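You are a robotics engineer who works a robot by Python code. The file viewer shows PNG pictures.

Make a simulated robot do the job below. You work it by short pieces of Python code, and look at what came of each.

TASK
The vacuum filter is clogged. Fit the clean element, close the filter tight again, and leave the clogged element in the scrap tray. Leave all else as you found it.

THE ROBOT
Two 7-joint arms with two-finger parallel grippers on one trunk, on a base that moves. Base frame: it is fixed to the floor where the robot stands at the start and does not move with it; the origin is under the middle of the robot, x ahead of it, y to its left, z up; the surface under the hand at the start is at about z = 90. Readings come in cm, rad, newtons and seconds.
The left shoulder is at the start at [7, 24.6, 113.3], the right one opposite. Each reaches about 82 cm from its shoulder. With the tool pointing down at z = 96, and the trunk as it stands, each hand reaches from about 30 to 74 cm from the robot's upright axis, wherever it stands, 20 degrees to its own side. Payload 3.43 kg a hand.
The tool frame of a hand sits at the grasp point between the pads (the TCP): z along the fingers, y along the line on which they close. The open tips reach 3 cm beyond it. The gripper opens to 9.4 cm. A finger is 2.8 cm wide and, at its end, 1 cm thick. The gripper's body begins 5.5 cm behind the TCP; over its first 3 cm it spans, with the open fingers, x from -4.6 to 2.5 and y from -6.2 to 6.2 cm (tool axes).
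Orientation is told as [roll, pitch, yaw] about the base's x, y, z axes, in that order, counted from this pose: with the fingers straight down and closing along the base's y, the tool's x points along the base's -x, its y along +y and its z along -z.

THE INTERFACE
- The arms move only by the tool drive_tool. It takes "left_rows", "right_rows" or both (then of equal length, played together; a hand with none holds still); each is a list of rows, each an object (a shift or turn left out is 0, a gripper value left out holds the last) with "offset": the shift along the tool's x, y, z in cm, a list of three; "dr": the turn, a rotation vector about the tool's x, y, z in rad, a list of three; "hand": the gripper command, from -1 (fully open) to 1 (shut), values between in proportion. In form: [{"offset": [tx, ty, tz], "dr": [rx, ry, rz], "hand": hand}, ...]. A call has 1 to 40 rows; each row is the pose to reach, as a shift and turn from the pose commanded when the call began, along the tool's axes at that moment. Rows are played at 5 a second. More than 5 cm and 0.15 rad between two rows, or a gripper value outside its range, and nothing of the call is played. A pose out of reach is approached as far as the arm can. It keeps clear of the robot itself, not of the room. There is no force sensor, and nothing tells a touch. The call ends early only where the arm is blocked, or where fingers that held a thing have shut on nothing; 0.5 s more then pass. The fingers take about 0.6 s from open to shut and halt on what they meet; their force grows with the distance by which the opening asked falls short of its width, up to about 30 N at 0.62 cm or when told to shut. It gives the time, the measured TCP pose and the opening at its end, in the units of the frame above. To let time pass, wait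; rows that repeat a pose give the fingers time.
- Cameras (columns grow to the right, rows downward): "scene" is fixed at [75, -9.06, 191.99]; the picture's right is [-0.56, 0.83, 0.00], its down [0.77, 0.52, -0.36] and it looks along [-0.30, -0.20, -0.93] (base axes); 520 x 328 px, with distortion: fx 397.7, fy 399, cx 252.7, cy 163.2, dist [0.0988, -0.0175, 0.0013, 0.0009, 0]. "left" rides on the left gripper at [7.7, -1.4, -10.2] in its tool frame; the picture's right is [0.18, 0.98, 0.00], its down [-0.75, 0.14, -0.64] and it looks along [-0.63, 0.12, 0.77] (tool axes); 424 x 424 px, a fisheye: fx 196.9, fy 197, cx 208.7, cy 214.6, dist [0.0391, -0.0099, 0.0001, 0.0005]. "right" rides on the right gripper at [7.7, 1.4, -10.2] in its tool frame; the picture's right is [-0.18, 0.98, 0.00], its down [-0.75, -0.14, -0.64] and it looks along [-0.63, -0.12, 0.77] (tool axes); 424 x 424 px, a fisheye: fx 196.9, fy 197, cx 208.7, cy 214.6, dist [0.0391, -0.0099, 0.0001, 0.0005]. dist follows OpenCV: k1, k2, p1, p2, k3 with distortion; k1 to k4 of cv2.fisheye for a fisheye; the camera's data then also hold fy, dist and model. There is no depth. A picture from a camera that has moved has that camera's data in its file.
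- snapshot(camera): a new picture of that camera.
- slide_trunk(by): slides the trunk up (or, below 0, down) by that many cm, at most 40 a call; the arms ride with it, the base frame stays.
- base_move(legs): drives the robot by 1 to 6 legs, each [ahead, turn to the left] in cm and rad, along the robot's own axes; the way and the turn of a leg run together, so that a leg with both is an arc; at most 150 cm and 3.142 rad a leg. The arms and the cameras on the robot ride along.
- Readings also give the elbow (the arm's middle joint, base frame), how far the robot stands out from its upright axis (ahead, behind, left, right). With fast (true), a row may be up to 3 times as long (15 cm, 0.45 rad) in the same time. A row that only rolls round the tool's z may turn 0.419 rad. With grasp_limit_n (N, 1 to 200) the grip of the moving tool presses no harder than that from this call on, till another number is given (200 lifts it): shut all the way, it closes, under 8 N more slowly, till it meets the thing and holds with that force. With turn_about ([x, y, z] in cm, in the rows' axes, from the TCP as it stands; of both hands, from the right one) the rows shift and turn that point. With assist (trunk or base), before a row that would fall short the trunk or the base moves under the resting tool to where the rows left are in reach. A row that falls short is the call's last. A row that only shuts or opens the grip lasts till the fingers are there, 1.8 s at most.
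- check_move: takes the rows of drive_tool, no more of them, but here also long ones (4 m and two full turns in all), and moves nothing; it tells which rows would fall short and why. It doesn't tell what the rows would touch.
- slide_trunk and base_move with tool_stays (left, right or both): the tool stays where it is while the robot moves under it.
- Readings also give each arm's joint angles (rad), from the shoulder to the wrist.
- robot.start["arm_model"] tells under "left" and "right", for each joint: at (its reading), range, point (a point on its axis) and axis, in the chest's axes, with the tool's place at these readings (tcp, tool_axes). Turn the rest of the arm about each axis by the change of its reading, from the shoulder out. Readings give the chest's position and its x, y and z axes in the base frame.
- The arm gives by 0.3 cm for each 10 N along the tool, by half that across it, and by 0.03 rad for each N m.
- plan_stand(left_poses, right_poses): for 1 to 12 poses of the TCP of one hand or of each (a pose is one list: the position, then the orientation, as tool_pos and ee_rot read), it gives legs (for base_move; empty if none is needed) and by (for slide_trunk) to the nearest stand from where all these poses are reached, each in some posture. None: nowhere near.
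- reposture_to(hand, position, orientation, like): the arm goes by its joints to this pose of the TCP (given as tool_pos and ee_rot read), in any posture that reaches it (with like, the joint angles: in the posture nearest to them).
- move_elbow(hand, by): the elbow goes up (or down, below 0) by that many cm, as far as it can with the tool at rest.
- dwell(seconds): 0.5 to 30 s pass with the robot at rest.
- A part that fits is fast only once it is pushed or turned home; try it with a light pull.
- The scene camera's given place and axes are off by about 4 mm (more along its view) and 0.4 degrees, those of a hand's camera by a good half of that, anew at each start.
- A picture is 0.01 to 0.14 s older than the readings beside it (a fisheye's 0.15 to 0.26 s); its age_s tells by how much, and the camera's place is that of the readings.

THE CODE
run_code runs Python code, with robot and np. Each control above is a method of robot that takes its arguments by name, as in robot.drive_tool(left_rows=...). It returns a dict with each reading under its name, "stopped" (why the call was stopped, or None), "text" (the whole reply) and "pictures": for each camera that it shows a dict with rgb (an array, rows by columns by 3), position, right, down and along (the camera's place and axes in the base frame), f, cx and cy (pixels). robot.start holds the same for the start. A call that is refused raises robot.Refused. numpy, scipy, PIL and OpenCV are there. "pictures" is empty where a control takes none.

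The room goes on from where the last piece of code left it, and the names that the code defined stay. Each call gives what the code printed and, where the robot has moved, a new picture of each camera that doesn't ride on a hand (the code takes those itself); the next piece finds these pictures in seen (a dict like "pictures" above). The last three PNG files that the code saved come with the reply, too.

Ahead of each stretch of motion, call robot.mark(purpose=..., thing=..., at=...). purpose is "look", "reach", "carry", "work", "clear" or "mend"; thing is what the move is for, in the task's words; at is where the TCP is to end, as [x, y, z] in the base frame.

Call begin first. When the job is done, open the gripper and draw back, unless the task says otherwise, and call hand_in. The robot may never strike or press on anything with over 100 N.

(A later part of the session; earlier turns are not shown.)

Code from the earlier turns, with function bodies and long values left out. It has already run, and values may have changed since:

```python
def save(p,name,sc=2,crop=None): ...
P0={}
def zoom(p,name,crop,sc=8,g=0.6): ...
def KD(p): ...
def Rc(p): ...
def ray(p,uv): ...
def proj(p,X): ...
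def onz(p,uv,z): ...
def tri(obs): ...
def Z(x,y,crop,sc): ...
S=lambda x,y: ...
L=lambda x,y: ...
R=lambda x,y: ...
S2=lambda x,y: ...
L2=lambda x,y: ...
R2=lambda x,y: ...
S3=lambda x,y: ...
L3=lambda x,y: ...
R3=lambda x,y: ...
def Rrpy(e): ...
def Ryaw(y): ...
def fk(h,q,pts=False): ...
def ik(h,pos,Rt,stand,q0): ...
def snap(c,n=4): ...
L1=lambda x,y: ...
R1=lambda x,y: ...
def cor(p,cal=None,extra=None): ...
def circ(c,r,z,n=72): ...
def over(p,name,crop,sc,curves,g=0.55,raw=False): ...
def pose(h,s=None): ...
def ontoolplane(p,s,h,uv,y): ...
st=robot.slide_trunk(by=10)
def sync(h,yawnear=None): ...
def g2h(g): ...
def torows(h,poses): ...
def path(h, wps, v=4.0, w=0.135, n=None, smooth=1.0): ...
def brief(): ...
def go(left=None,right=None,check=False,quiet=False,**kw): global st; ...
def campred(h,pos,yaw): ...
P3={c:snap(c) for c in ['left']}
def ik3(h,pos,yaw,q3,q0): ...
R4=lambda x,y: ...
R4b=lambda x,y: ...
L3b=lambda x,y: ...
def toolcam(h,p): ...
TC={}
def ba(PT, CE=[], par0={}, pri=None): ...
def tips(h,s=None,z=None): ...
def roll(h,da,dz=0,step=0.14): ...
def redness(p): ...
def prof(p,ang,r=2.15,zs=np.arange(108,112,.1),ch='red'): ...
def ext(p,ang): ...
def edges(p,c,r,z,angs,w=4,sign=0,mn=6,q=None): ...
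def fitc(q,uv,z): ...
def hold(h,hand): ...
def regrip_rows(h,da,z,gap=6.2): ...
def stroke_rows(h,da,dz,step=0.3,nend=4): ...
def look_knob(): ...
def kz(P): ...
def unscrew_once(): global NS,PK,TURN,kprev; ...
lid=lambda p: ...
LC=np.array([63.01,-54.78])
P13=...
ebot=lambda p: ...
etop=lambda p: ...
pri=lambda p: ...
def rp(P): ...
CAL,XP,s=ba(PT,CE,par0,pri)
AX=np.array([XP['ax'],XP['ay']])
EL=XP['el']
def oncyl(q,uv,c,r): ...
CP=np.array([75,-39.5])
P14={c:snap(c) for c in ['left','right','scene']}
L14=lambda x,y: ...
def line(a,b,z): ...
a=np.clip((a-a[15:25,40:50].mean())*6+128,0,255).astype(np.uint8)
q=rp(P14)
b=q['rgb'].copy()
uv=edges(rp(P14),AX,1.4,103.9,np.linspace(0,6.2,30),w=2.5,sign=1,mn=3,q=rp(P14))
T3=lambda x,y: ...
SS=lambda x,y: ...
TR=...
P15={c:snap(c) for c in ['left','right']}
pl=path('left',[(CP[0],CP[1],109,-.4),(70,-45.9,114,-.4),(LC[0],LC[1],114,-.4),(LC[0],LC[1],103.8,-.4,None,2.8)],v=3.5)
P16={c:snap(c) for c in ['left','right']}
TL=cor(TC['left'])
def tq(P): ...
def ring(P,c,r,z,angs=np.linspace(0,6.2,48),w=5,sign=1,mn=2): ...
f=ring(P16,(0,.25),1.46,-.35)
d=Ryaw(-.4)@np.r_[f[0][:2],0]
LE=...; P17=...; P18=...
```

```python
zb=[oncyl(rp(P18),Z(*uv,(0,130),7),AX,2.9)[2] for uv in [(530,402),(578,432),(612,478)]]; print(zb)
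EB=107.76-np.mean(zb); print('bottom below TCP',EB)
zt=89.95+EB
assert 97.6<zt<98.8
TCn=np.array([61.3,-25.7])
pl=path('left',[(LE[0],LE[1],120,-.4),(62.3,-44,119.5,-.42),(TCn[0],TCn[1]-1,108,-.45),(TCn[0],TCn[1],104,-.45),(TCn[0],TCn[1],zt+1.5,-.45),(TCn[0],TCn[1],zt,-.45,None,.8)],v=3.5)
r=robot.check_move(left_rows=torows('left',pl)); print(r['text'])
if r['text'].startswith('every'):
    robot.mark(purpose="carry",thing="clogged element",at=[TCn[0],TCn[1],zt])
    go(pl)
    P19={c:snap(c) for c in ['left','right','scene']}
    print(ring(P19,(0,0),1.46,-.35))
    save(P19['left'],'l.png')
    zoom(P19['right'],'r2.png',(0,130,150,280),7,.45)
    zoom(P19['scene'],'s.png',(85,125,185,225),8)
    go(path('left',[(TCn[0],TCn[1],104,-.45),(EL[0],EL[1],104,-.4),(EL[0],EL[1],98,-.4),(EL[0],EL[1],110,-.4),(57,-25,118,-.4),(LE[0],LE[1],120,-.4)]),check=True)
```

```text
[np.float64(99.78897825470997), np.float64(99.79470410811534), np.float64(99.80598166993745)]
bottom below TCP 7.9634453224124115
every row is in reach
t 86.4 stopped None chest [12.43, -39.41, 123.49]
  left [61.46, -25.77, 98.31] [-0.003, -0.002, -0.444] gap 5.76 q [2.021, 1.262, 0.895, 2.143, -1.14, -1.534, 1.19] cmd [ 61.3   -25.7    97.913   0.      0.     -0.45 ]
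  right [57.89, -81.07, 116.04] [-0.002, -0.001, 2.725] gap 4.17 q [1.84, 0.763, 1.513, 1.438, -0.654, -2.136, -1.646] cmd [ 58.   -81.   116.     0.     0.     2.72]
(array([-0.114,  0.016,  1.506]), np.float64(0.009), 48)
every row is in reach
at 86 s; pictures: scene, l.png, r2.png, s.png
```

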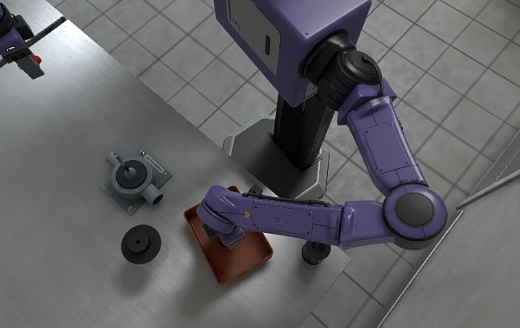

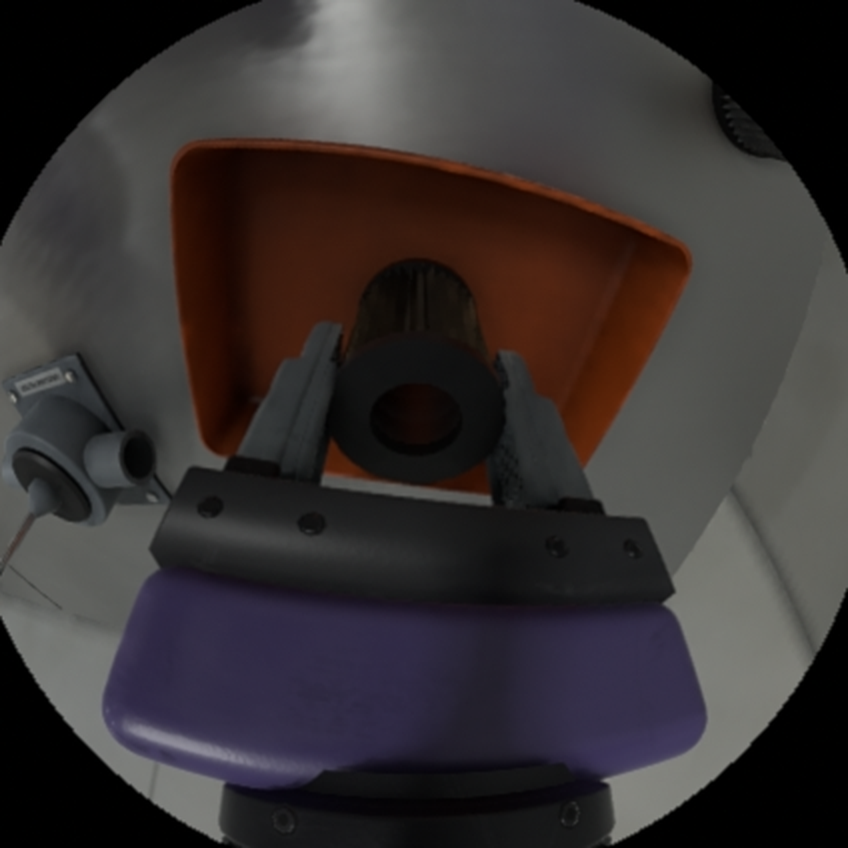

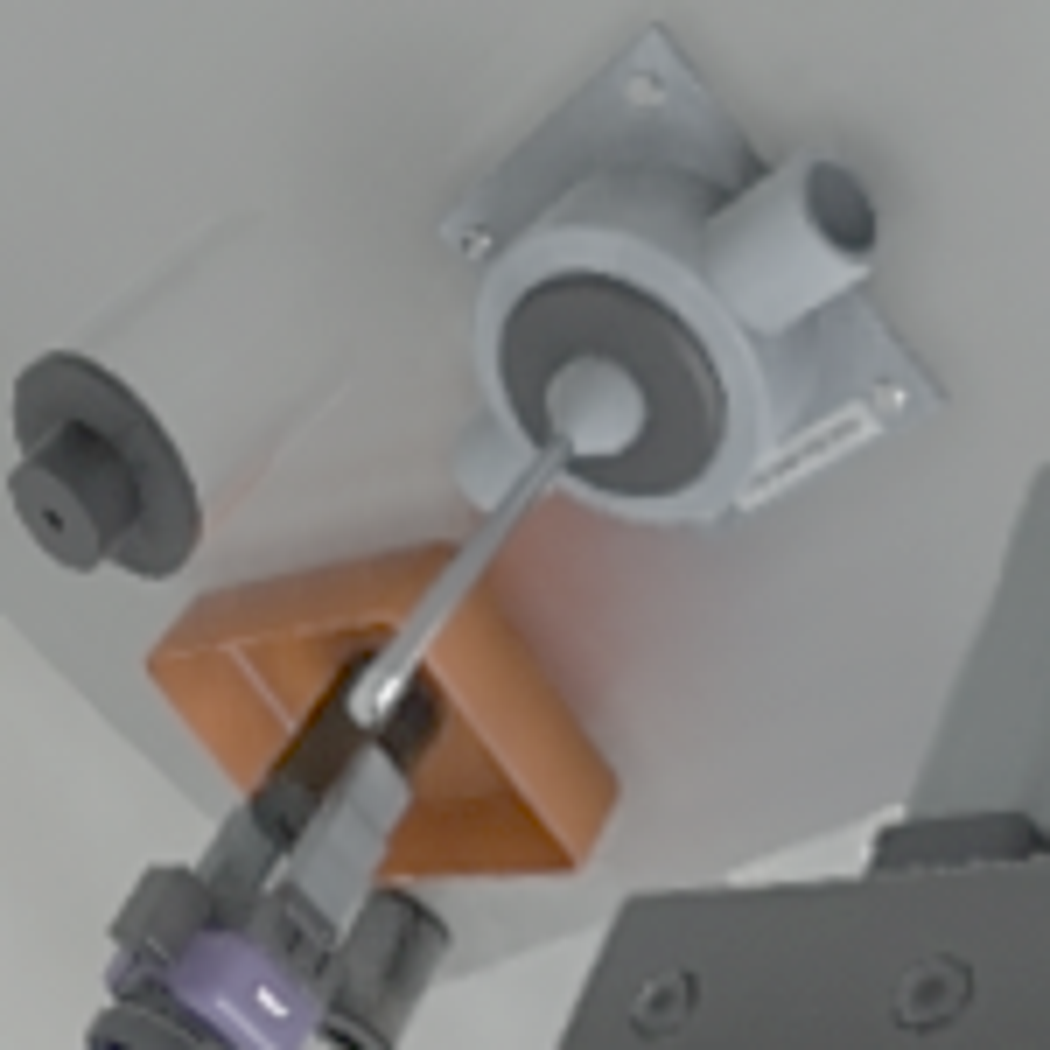

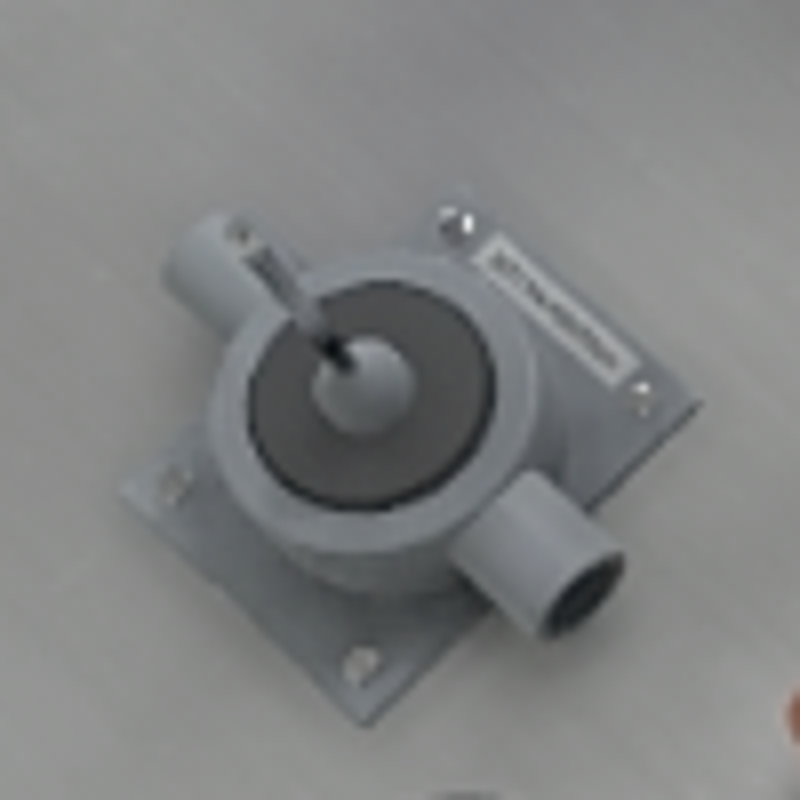

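```python
robot.mark(purpose="clear",thing="clogged element",at=[TCn[0],TCn[1],98.3])
go(np.array([[TCn[0],TCn[1],98.25,0,0,-.45,1],[TCn[0],TCn[1],98.25,0,0,-.45,g2h(8.4)]]),quiet=True)
robot.mark(purpose="reach",thing="clean element",at=[EL[0],EL[1],97.95])
pl=path('left',[(TCn[0],TCn[1],104.5,-.45),(EL[0],EL[1],104.5,-.4),(EL[0],EL[1],97.95,-.4,None,2.5)],v=3.5)
go(pl)
P20={c:snap(c) for c in ['left','right']}
f=ring(P20,(0,0),1.46,-.5); print(f)
zoom(P20['left'],'l.png',(120,100,300,280),5)
```

```text
t 90.2 stopped None chest [12.68, -39.42, 123.28]
  left [52.72, -6.05, 97.77] [-0.002, 0.0, -0.401] gap 8.45 q [2.253, 2.351, 0.909, 2.382, -1.162, -2.274, 0.904] cmd [52.681 -5.988 97.95   0.     0.    -0.4  ]
  right [57.85, -80.95, 116.06] [-0.002, -0.003, 2.725] gap 4.17 q [1.843, 0.761, 1.513, 1.436, -0.649, -2.142, -1.646] cmd [ 58.   -81.   116.     0.     0.     2.72]
(array([0.086, 0.027, 1.466]), np.float64(0.007), 48)
at 90 s; pictures: scene, l.png
```

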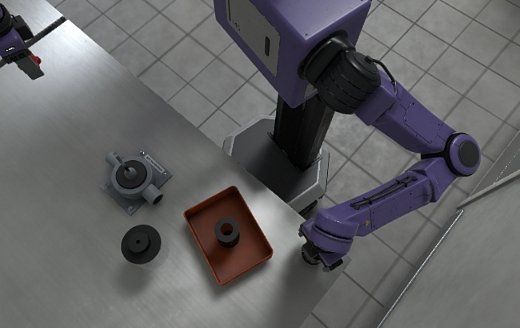

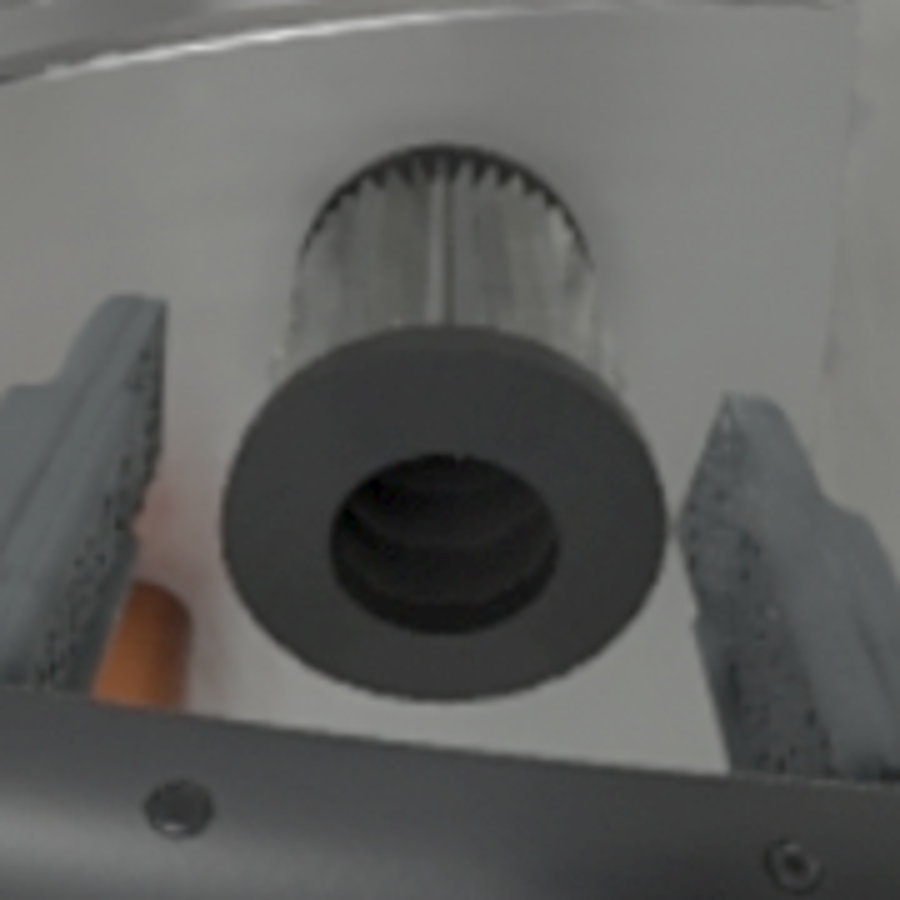

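```python
go(hold('left',1.))
if abs(st['left_finger_gap']-5.76)<.3:
    LN=np.array([62.97,-54.62])
    pl=path('left',[(EL[0],EL[1],102,-.4,None,2.5),(55.5,-17,112,-.4),(61.5,-47,119,-.4),(LN[0],LN[1],118.3,-.4,None,2.5)],v=3.8)
    r=robot.check_move(left_rows=torows('left',pl)); print(r['text'])
    if r['text'].startswith('every'):
        robot.mark(purpose="carry",thing="clean element",at=[LN[0],LN[1],103.6])
        go(pl)
        P21={c:snap(c) for c in ['left','right']}
        print(ring(P21,(0,0),1.46,-.5))
        zoom(P21['left'],'l.png',(120,80,300,260),5)
        over(rp(P21),'r2.png',(0,150,150,300),7,[circ(AX,2.9,110.3),circ(AX,.4,108.6,12)],.45,raw=True)
```

```text
t 91.2 stopped None chest [12.68, -39.42, 123.27]
  left [52.74, -6.06, 97.75] [-0.001, -0.002, -0.401] gap 5.75 q [2.253, 2.351, 0.909, 2.381, -1.164, -2.272, 0.904] cmd [52.681 -5.988 97.95   0.     0.    -0.4  ]
  right [57.85, -80.95, 116.07] [-0.002, -0.001, 2.725] gap 4.17 q [1.843, 0.761, 1.513, 1.436, -0.649, -2.142, -1.644] cmd [ 58.   -81.   116.     0.     0.     2.72]
every row is in reach
t 95.6 stopped None chest [12.69, -39.41, 123.33]
  left [62.87, -54.79, 118.36] [-0.002, 0.0, -0.401] gap 5.75 q [2.021, 0.281, 1.365, 1.353, -0.504, -1.943, 1.607] cmd [ 62.97 -54.62 118.3    0.     0.    -0.4 ]
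  right [57.87, -80.95, 116.07] [-0.002, -0.003, 2.725] gap 4.17 q [1.841, 0.761, 1.513, 1.436, -0.651, -2.14, -1.646] cmd [ 58.   -81.   116.     0.     0.     2.72]
(array([-0.15 ,  0.013,  1.506]), np.float64(0.008), 44)
at 96 s; pictures: scene, l.png, r2.png
```

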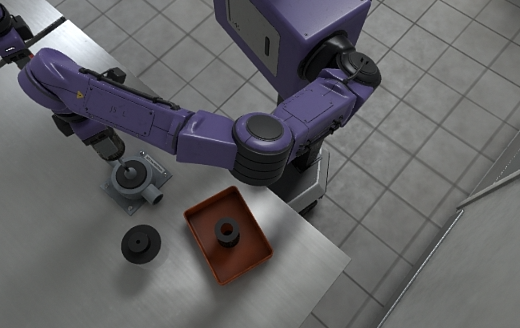

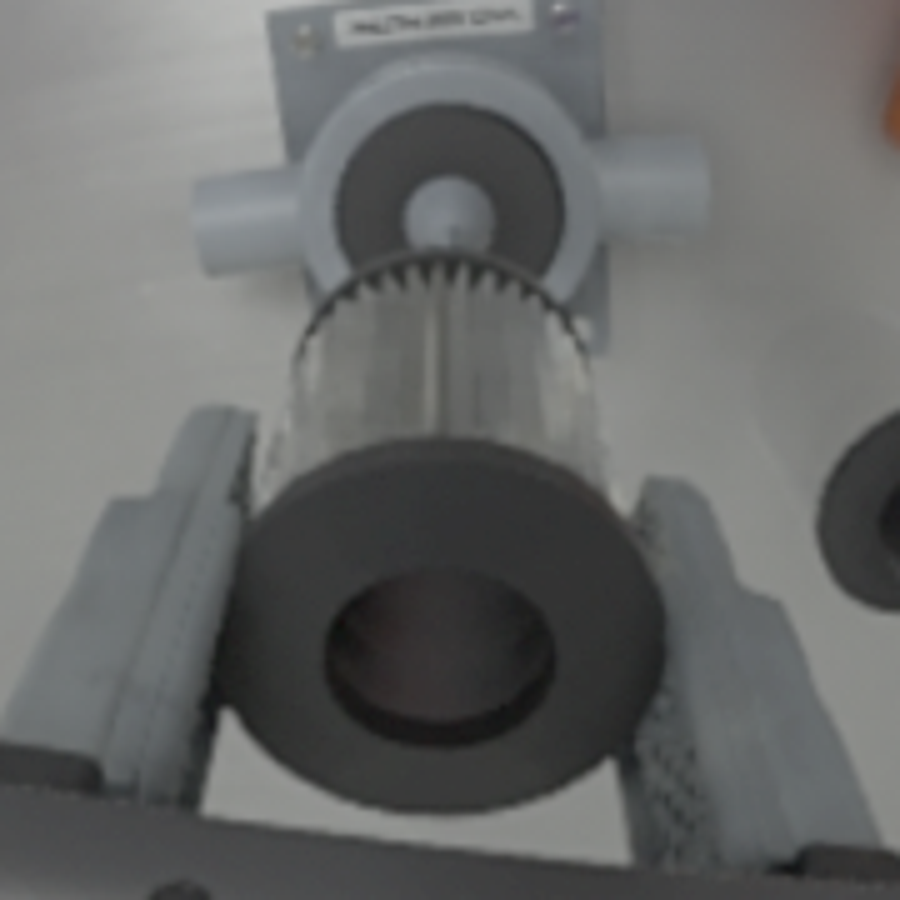

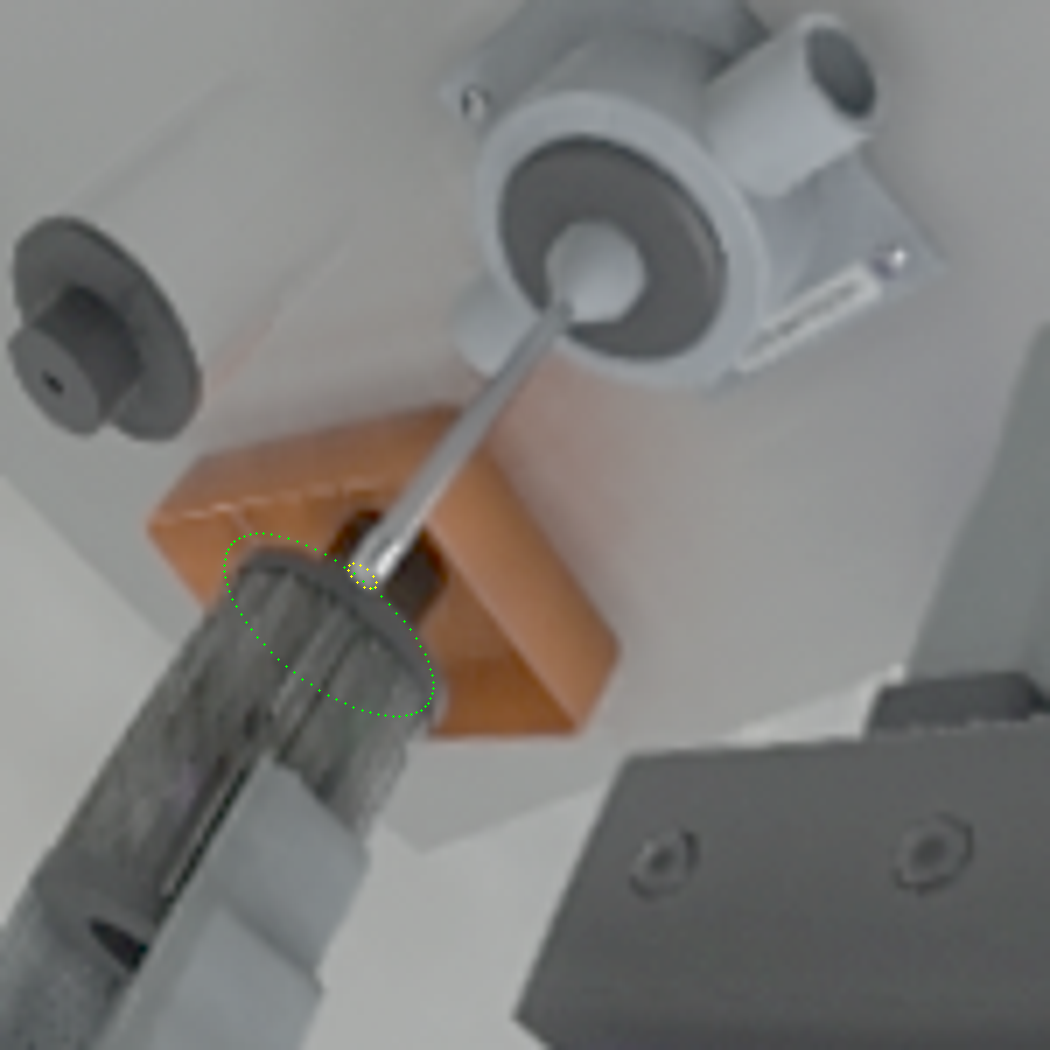

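```python
LN=np.array([63.05,-54.6])
go(path('left',[(LN[0],LN[1],117.5,-.4),(LN[0],LN[1],107.5,-.4)],v=2,smooth=.8))
P22={c:snap(c) for c in ['left','right']}
print(ring(P22,(0,0),1.46,-.72))
a=np.hstack([P18['left']['rgb'][95:260,140:280],P22['left']['rgb'][95:260,140:280]]); zoom(a,'l.png',(0,0,280,165),5)
a=np.hstack([P18['right']['rgb'][155:250,30:120],P22['right']['rgb'][155:250,30:120]]); zoom(a,'r.png',(0,0,180,95),8,.45)
```

```text
t 97.6 stopped None chest [12.71, -39.42, 123.31]
  left [63.01, -54.5, 107.41] [-0.002, 0.0, -0.401] gap 5.75 q [1.838, 0.316, 1.319, 1.454, -0.77, -1.726, 1.56] cmd [ 63.05 -54.6  107.5    0.     0.    -0.4 ]
  right [57.88, -81.02, 116.11] [-0.002, -0.003, 2.725] gap 4.17 q [1.843, 0.761, 1.513, 1.436, -0.651, -2.14, -1.646] cmd [ 58.   -81.   116.     0.     0.     2.72]
(array([ 0.028, -0.022,  1.474]), np.float64(0.008), 48)
at 98 s; pictures: scene, l.png, r.png
```

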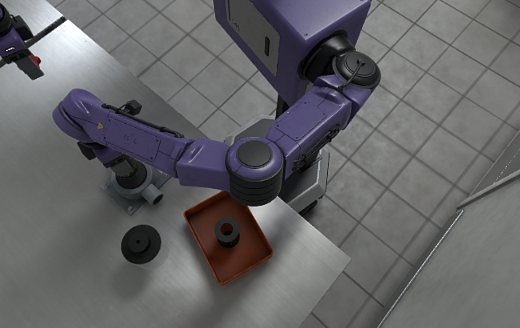

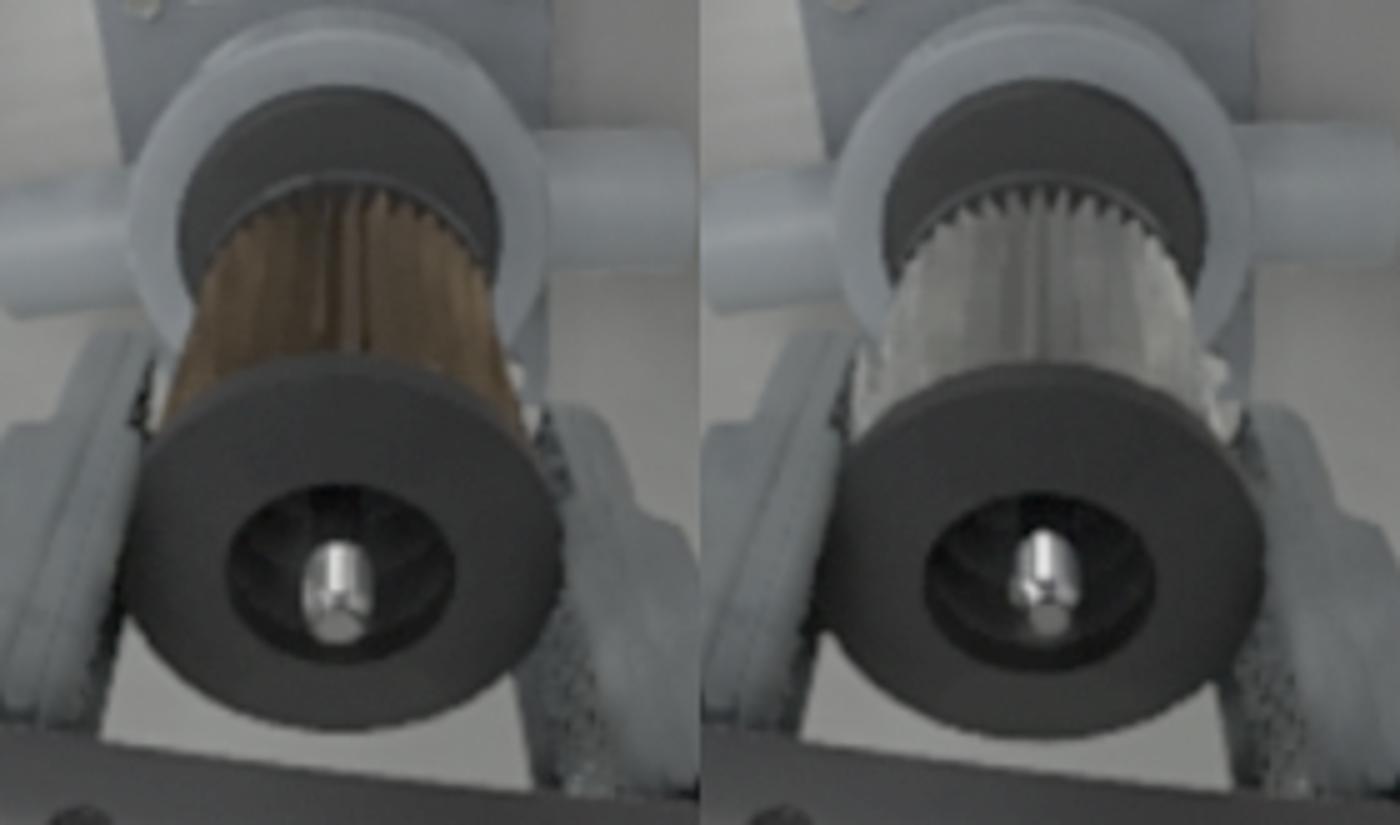

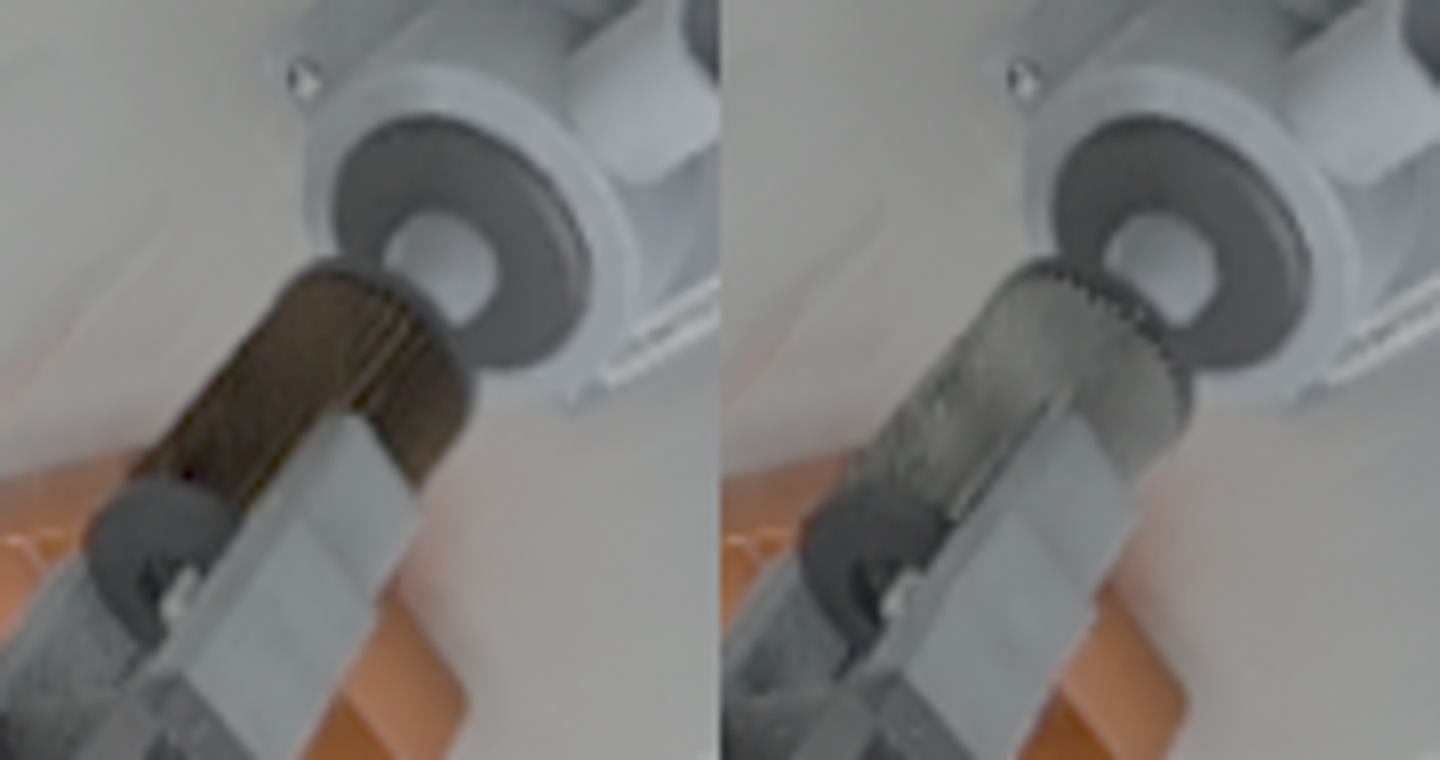

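```python
LN=np.array([63.0,-54.56])
robot.mark(purpose="work",thing="clean element",at=[LN[0],LN[1],103.4])
go(path('left',[(LN[0],LN[1],106.5,-.4),(LN[0],LN[1],103.2,-.4)],v=.8,smooth=.8))
P23={c:snap(c) for c in ['left','right']}
print(ring(P23,(0,0),1.46,-.72))
a=np.hstack([P17['left']['rgb'][95:260,140:280],P23['left']['rgb'][95:260,140:280]]); zoom(a,'l.png',(0,0,280,165),5)
a=np.hstack([P17['right']['rgb'][155:250,30:120],P23['right']['rgb'][155:250,30:120]]); zoom(a,'r.png',(0,0,180,95),8,.45)
```

```text
t 99.4 stopped None chest [12.54, -39.3, 123.21]
  left [63.08, -54.58, 103.6] [-0.001, -0.002, -0.401] gap 5.75 q [1.772, 0.314, 1.292, 1.461, -0.86, -1.649, 1.539] cmd [ 63.   -54.56 103.2    0.     0.    -0.4 ]
  right [57.77, -81.08, 115.96] [-0.002, -0.001, 2.725] gap 4.17 q [1.843, 0.761, 1.513, 1.435, -0.649, -2.142, -1.644] cmd [ 58.   -81.   116.     0.     0.     2.72]
(array([ 0.025, -0.022,  1.478]), np.float64(0.008), 44)
at 99 s; pictures: scene, l.png, r.png
```

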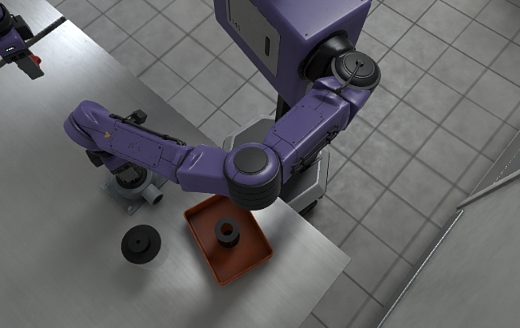

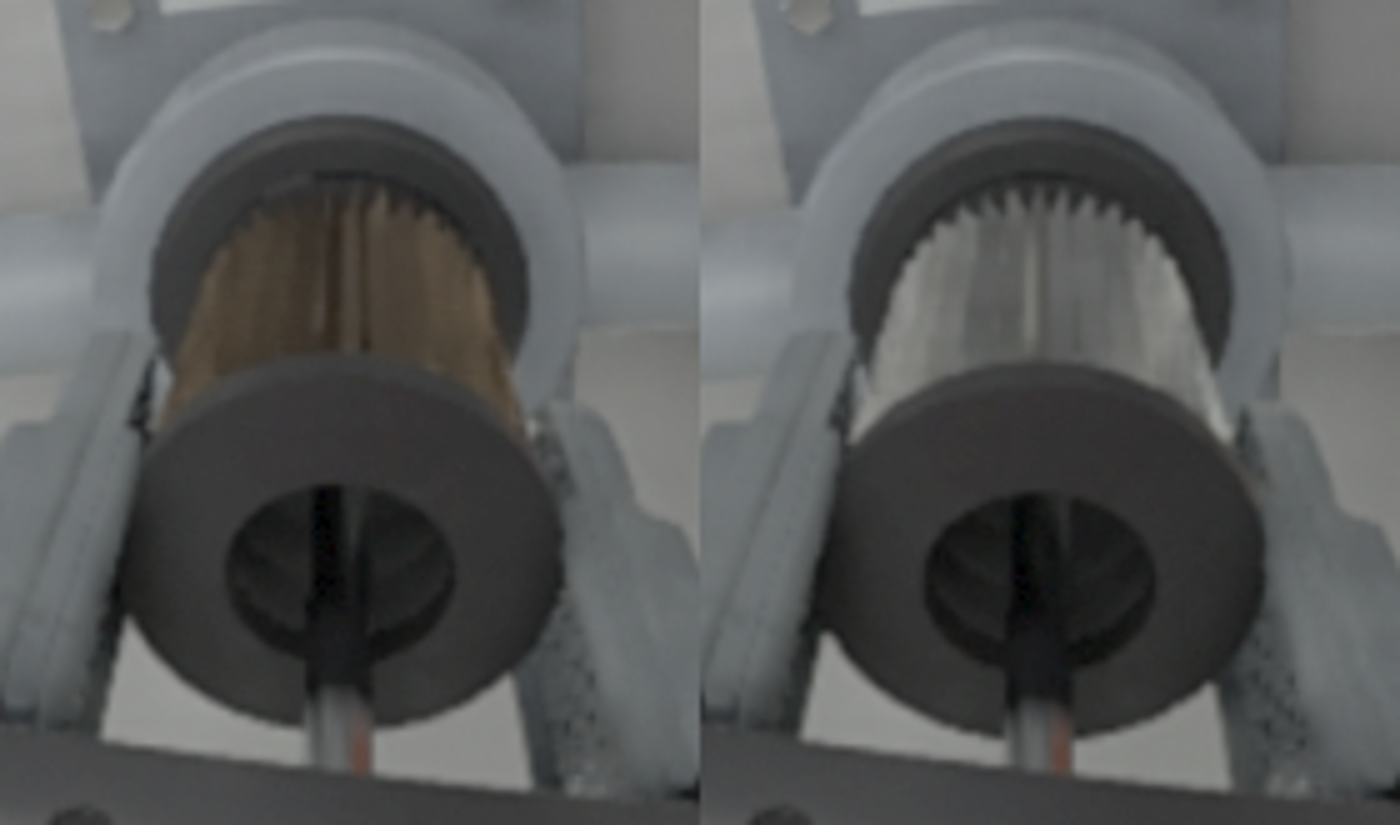

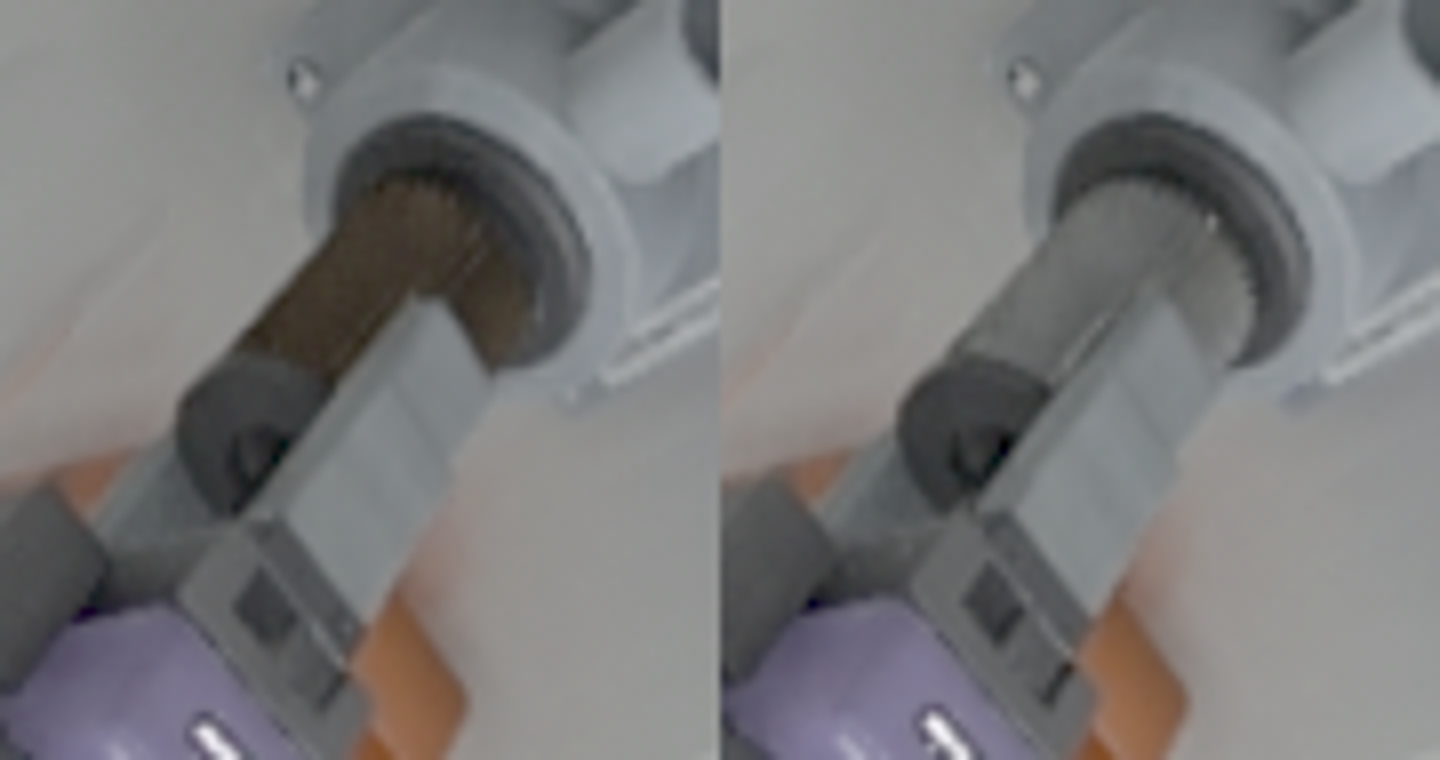

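```python
robot.mark(purpose="clear",thing="clean element",at=[LN[0],LN[1],103.6])
go(np.array([[LN[0],LN[1],103.55,0,0,-.4,1],[LN[0],LN[1],103.55,0,0,-.4,g2h(8.2)]]),quiet=True)
robot.mark(purpose="reach",thing="filter cover",at=[CP[0],CP[1],103.35])
pl=path('left',[(LN[0],LN[1],114,-.4),(70,-45.9,114,-.4),(CP[0],CP[1],109,-.4,g2h(7.4)),(CP[0],CP[1],103.35,-.4,g2h(7),2.2)],v=3.5)
go(pl)
P24={c:snap(c) for c in ['left','right']}
for P in (P13,P14,P15,P24): print(ring(P,(0,0),.48,.85,w=4), ring(P,(0,0),4.4,3.25,angs=np.r_[-1.2:1.2:.1,2.7:3.5:.1]))
zoom(P24['left'],'l.png',(120,100,300,280),5)
a=np.hstack([P14['right']['rgb'][155:250,30:120],P24['right']['rgb'][155:250,30:120]]); zoom(a,'r.png',(0,0,180,95),8,.45)
```

```text
t 103.6 stopped None chest [12.63, -39.42, 123.37]
  left [75.05, -39.57, 103.37] [0.0, 0.001, -0.404] gap 7.12 q [1.719, 0.66, 1.325, 1.382, -0.894, -1.735, 1.173] cmd [ 75.   -39.5  103.35   0.     0.    -0.4 ]
  right [57.75, -81.09, 115.97] [-0.002, -0.003, 2.725] gap 4.17 q [1.843, 0.761, 1.513, 1.436, -0.649, -2.14, -1.646] cmd [ 58.   -81.   116.     0.     0.     2.72]
(array([-0.235,  0.01 ,  0.469]), np.float64(0.006), 48) (array([-0.134, -0.033,  4.481]), np.float64(0.039), 32)
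(array([-0.234,  0.013,  0.469]), np.float64(0.006), 48) (array([-0.126, -0.037,  4.487]), np.float64(0.04), 32)
(array([-0.139, -0.036,  0.459]), np.float64(0.007), 48) (array([-0.053, -0.079,  4.451]), np.float64(0.029), 32)
(array([-0.249, -0.03 ,  0.462]), np.float64(0.005), 48) (array([-0.157, -0.067,  4.462]), np.float64(0.037), 32)
at 104 s; pictures: scene, l.png, r.png
```

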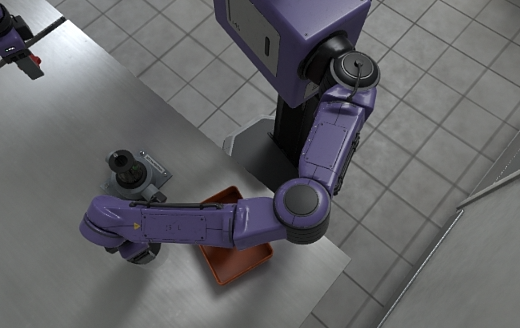

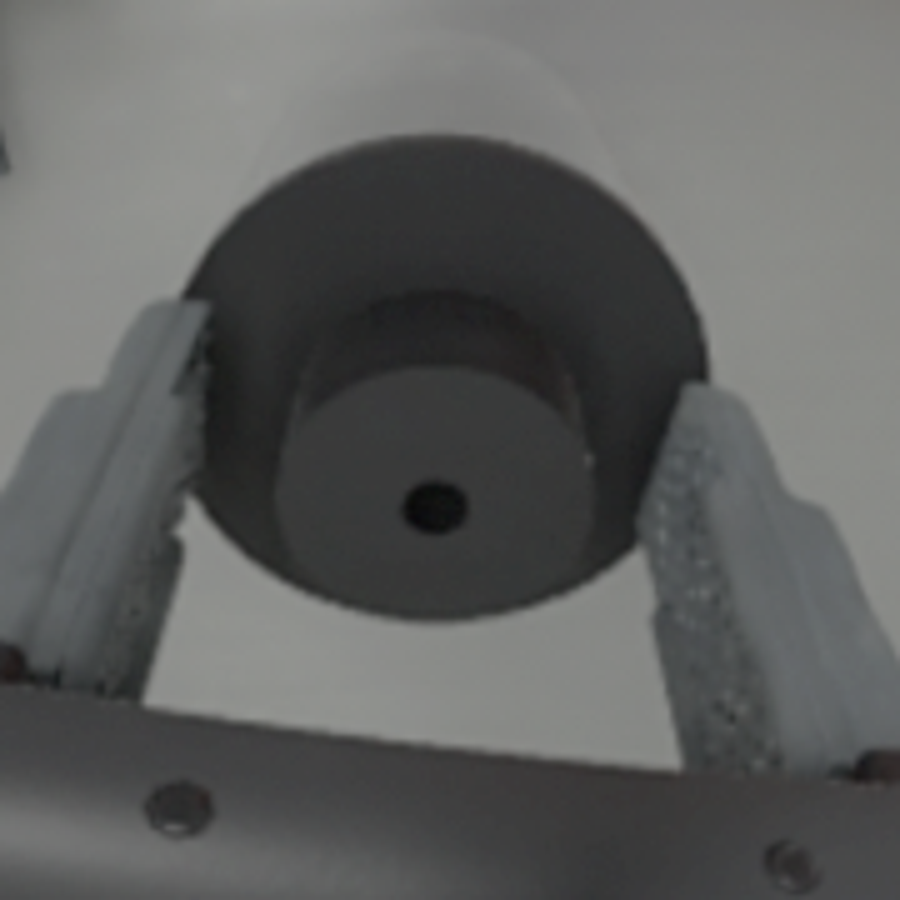

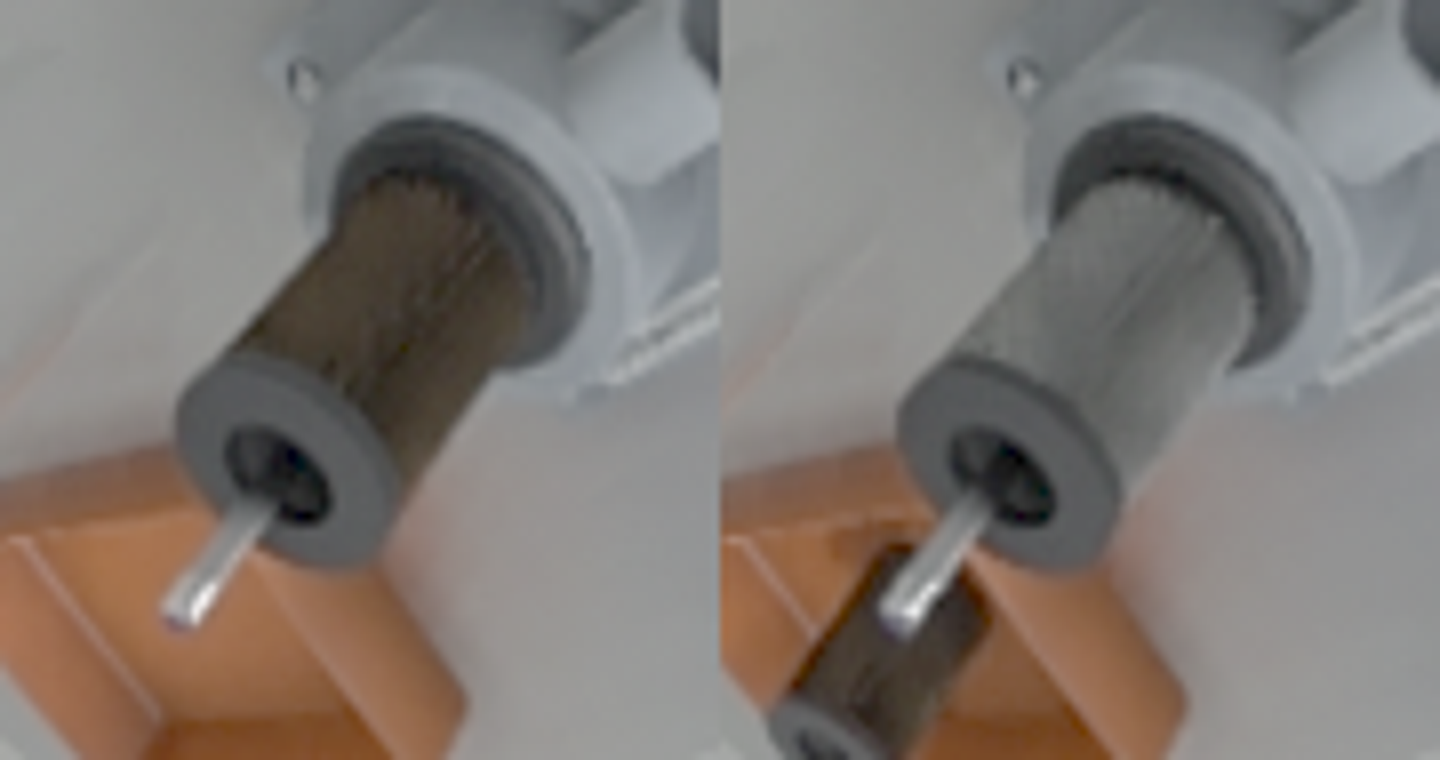

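```python
for n,P in (('14',P14),('15',P15),('24',P24)):
    q=rp(P)
    uv=edges(q,AX,1.47,104.15,np.linspace(0,6.2,40),w=2.5,sign=1,mn=3,q=q)
    uv2=edges(q,AX,3.9,94.9,np.radians(np.r_[-190:10:5]),w=2.5,sign=1,mn=3,q=q)
    print(n,fitc(q,uv,104.15),fitc(q,uv2,94.9),uv.mean(0),uv2.mean(0))
for n,P in (('17',P17),('23',P23)): print(n,ring(P,(0,0),3.9,8.8,angs=np.r_[-1.3:1.3:.05]),ring(P,(0,0),1.47,-.6))
a=np.hstack([P15['right']['rgb'][163:208,66:111],P24['right']['rgb'][163:208,66:111]]); zoom(a,'r.png',(0,0,90,45),16,.35)
a=np.hstack([P15['left']['rgb'][45:155,0:90],P24['left']['rgb'][45:155,0:90]]); zoom(a,'l.png',(0,0,180,110),8,.35)
```

```text
14 (array([ 62.999, -54.621,   1.464]), np.float64(0.013), 40) (array([ 62.984, -54.634,   3.878]), np.float64(0.016), 40) [ 64.067 213.874] [ 92.544 179.688]
15 (array([ 63.017, -54.633,   1.466]), np.float64(0.016), 40) (array([ 63.007, -54.623,   3.895]), np.float64(0.023), 40) [ 64.044 213.842] [ 92.517 179.64 ]
24 (array([ 62.919, -54.674,   1.458]), np.float64(0.02), 40) (array([ 62.986, -54.655,   3.889]), np.float64(0.019), 40) [ 64.292 213.881] [ 92.585 179.638]
17 (array([-0.102, -0.015,  3.923]), np.float64(0.01), 52) (array([ 0.077, -0.021,  1.463]), np.float64(0.005), 44)
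23 (array([-0.193,  0.033,  3.976]), np.float64(0.011), 52) (array([-0.072, -0.004,  1.496]), np.float64(0.008), 44)
at 104 s; pictures: r.png, l.png
```

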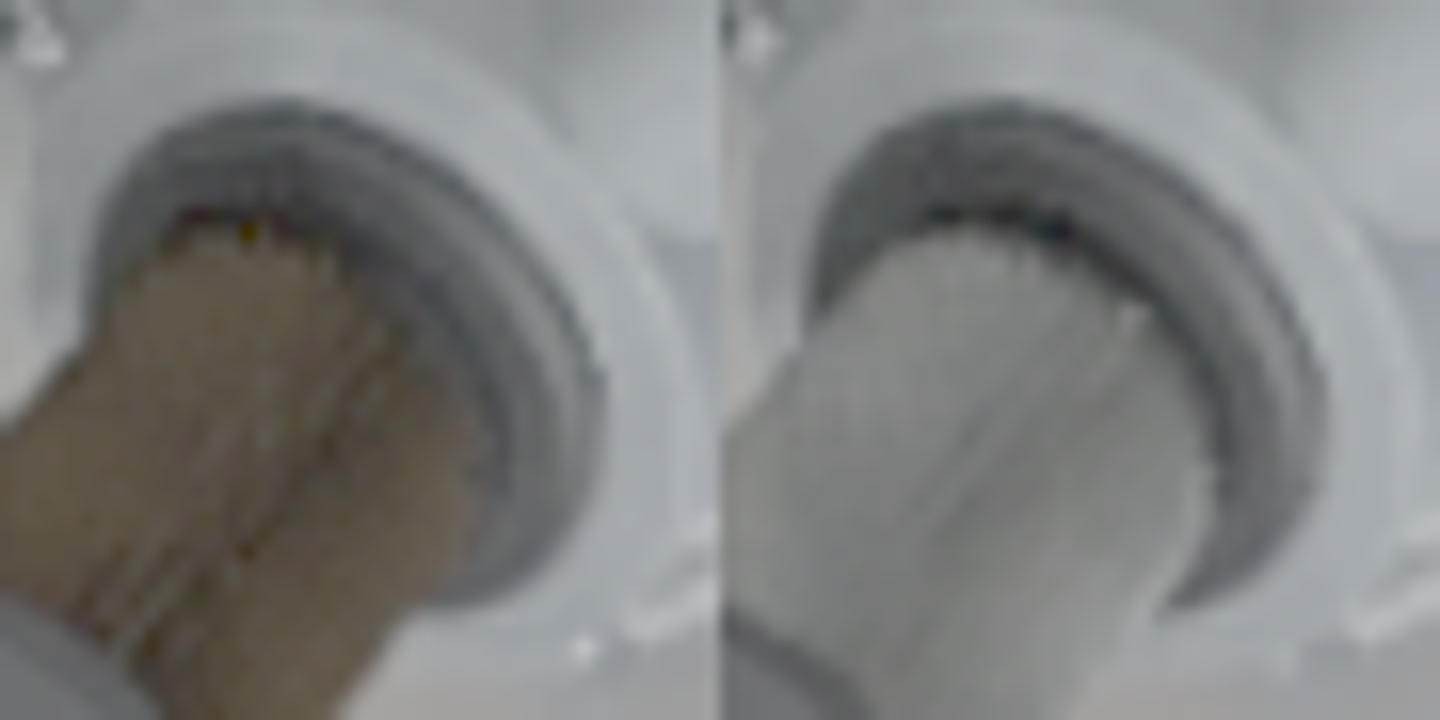

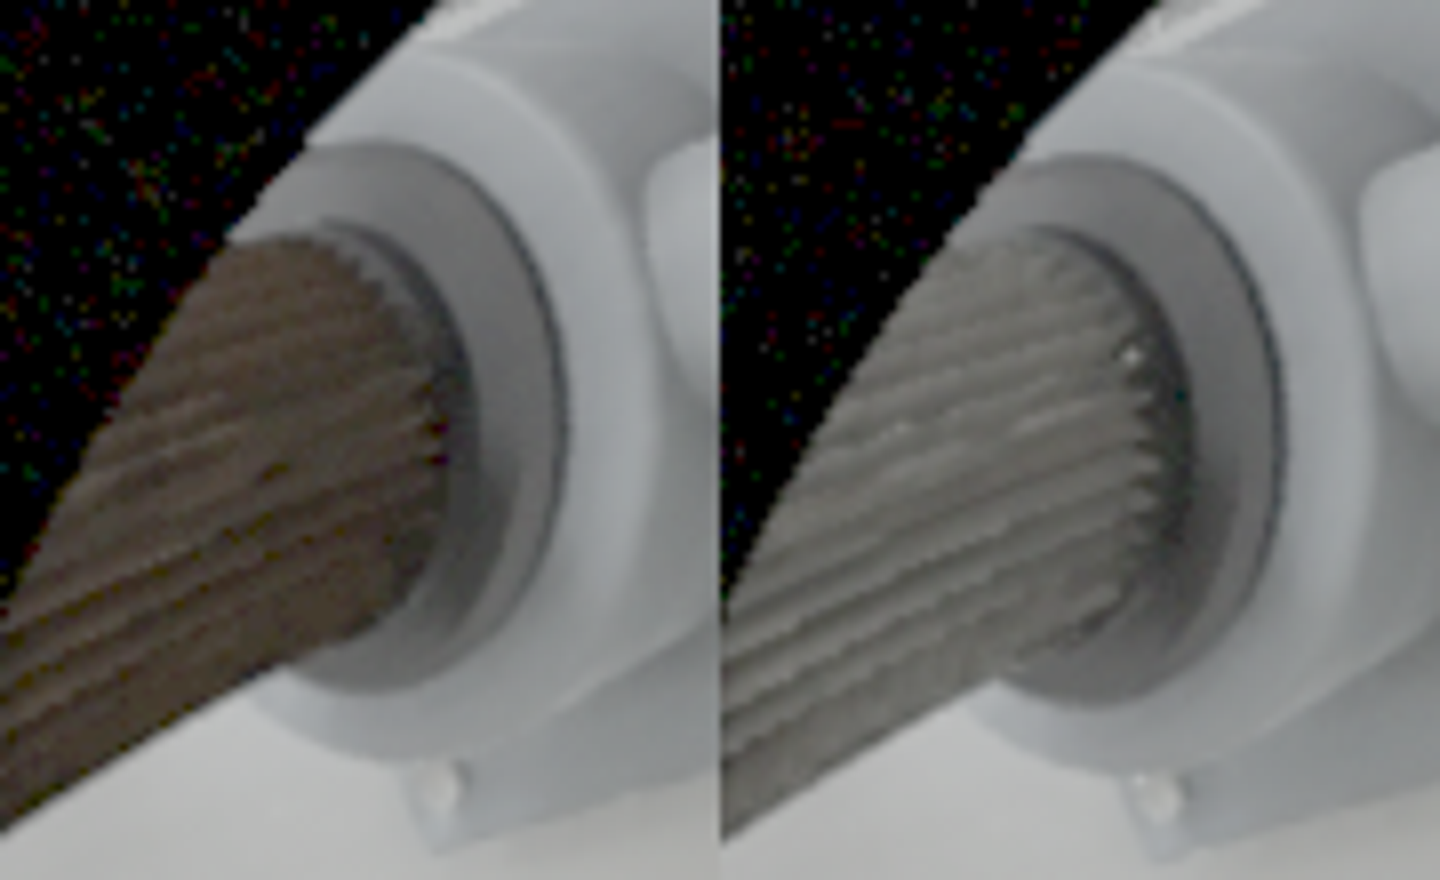

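```python
go(hold('left',1.))
if abs(st['left_finger_gap']-4.19)<.2:
    LK=np.array([62.9,-54.62])
    pl=path('left',[(CP[0],CP[1],106,-.4,None,2),(CP[0],CP[1],116,-.4),(70,-45.9,124.5,-.4),(LK[0],LK[1],125,-.4),(LK[0],LK[1],113.3,-.4,None,2.2)],v=3.5)
    r=robot.check_move(left_rows=torows('left',pl)); print(r['text'])
    if r['text'].startswith('every'):
        robot.mark(purpose="carry",thing="filter cover",at=[LK[0],LK[1],108.3])
        go(pl)
        P25={c:snap(c) for c in ['left','right']}
        for P in (P13,P25): print(ring(P,(-.2,0),.48,.85,w=4), ring(P,(0,0),4.4,3.25,angs=np.r_[-1.2:1.2:.1,2.7:3.5:.1]))
        a=np.hstack([P13['left']['rgb'][75:240,140:280],P25['left']['rgb'][75:240,140:280]]); zoom(a,'l.png',(0,0,280,165),5)
        a=np.hstack([P13['right']['rgb'][155:270,20:120],P25['right']['rgb'][155:270,20:120]]); zoom(a,'r.png',(0,0,200,115),7,.45)
```

```text
t 104.5 stopped None chest [12.61, -39.4, 123.37]
  left [75.05, -39.53, 103.34] [0.0, 0.001, -0.404] gap 4.18 q [1.719, 0.661, 1.323, 1.382, -0.894, -1.733, 1.171] cmd [ 75.   -39.5  103.35   0.     0.    -0.4 ]
  right [57.74, -81.07, 115.97] [-0.002, -0.003, 2.725] gap 4.17 q [1.843, 0.761, 1.513, 1.436, -0.651, -2.14, -1.646] cmd [ 58.   -81.   116.     0.     0.     2.72]
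every row is in reach
t 108.7 stopped None chest [12.57, -39.45, 123.46]
  left [63.0, -54.51, 113.26] [0.0, 0.001, -0.404] gap 4.18 q [1.951, 0.307, 1.328, 1.424, -0.618, -1.829, 1.578] cmd [ 62.9  -54.62 113.3    0.     0.    -0.4 ]
  right [57.78, -81.08, 115.95] [-0.002, -0.003, 2.725] gap 4.17 q [1.841, 0.761, 1.513, 1.436, -0.653, -2.138, -1.646] cmd [ 58.   -81.   116.     0.     0.     2.72]
(array([-0.236,  0.01 ,  0.47 ]), np.float64(0.006), 48) (array([-0.134, -0.033,  4.481]), np.float64(0.039), 32)
(array([-0.28 ,  0.007,  0.462]), np.float64(0.007), 48) (array([-0.187, -0.037,  4.471]), np.float64(0.037), 32)
at 109 s; pictures: scene, l.png, r.png
```

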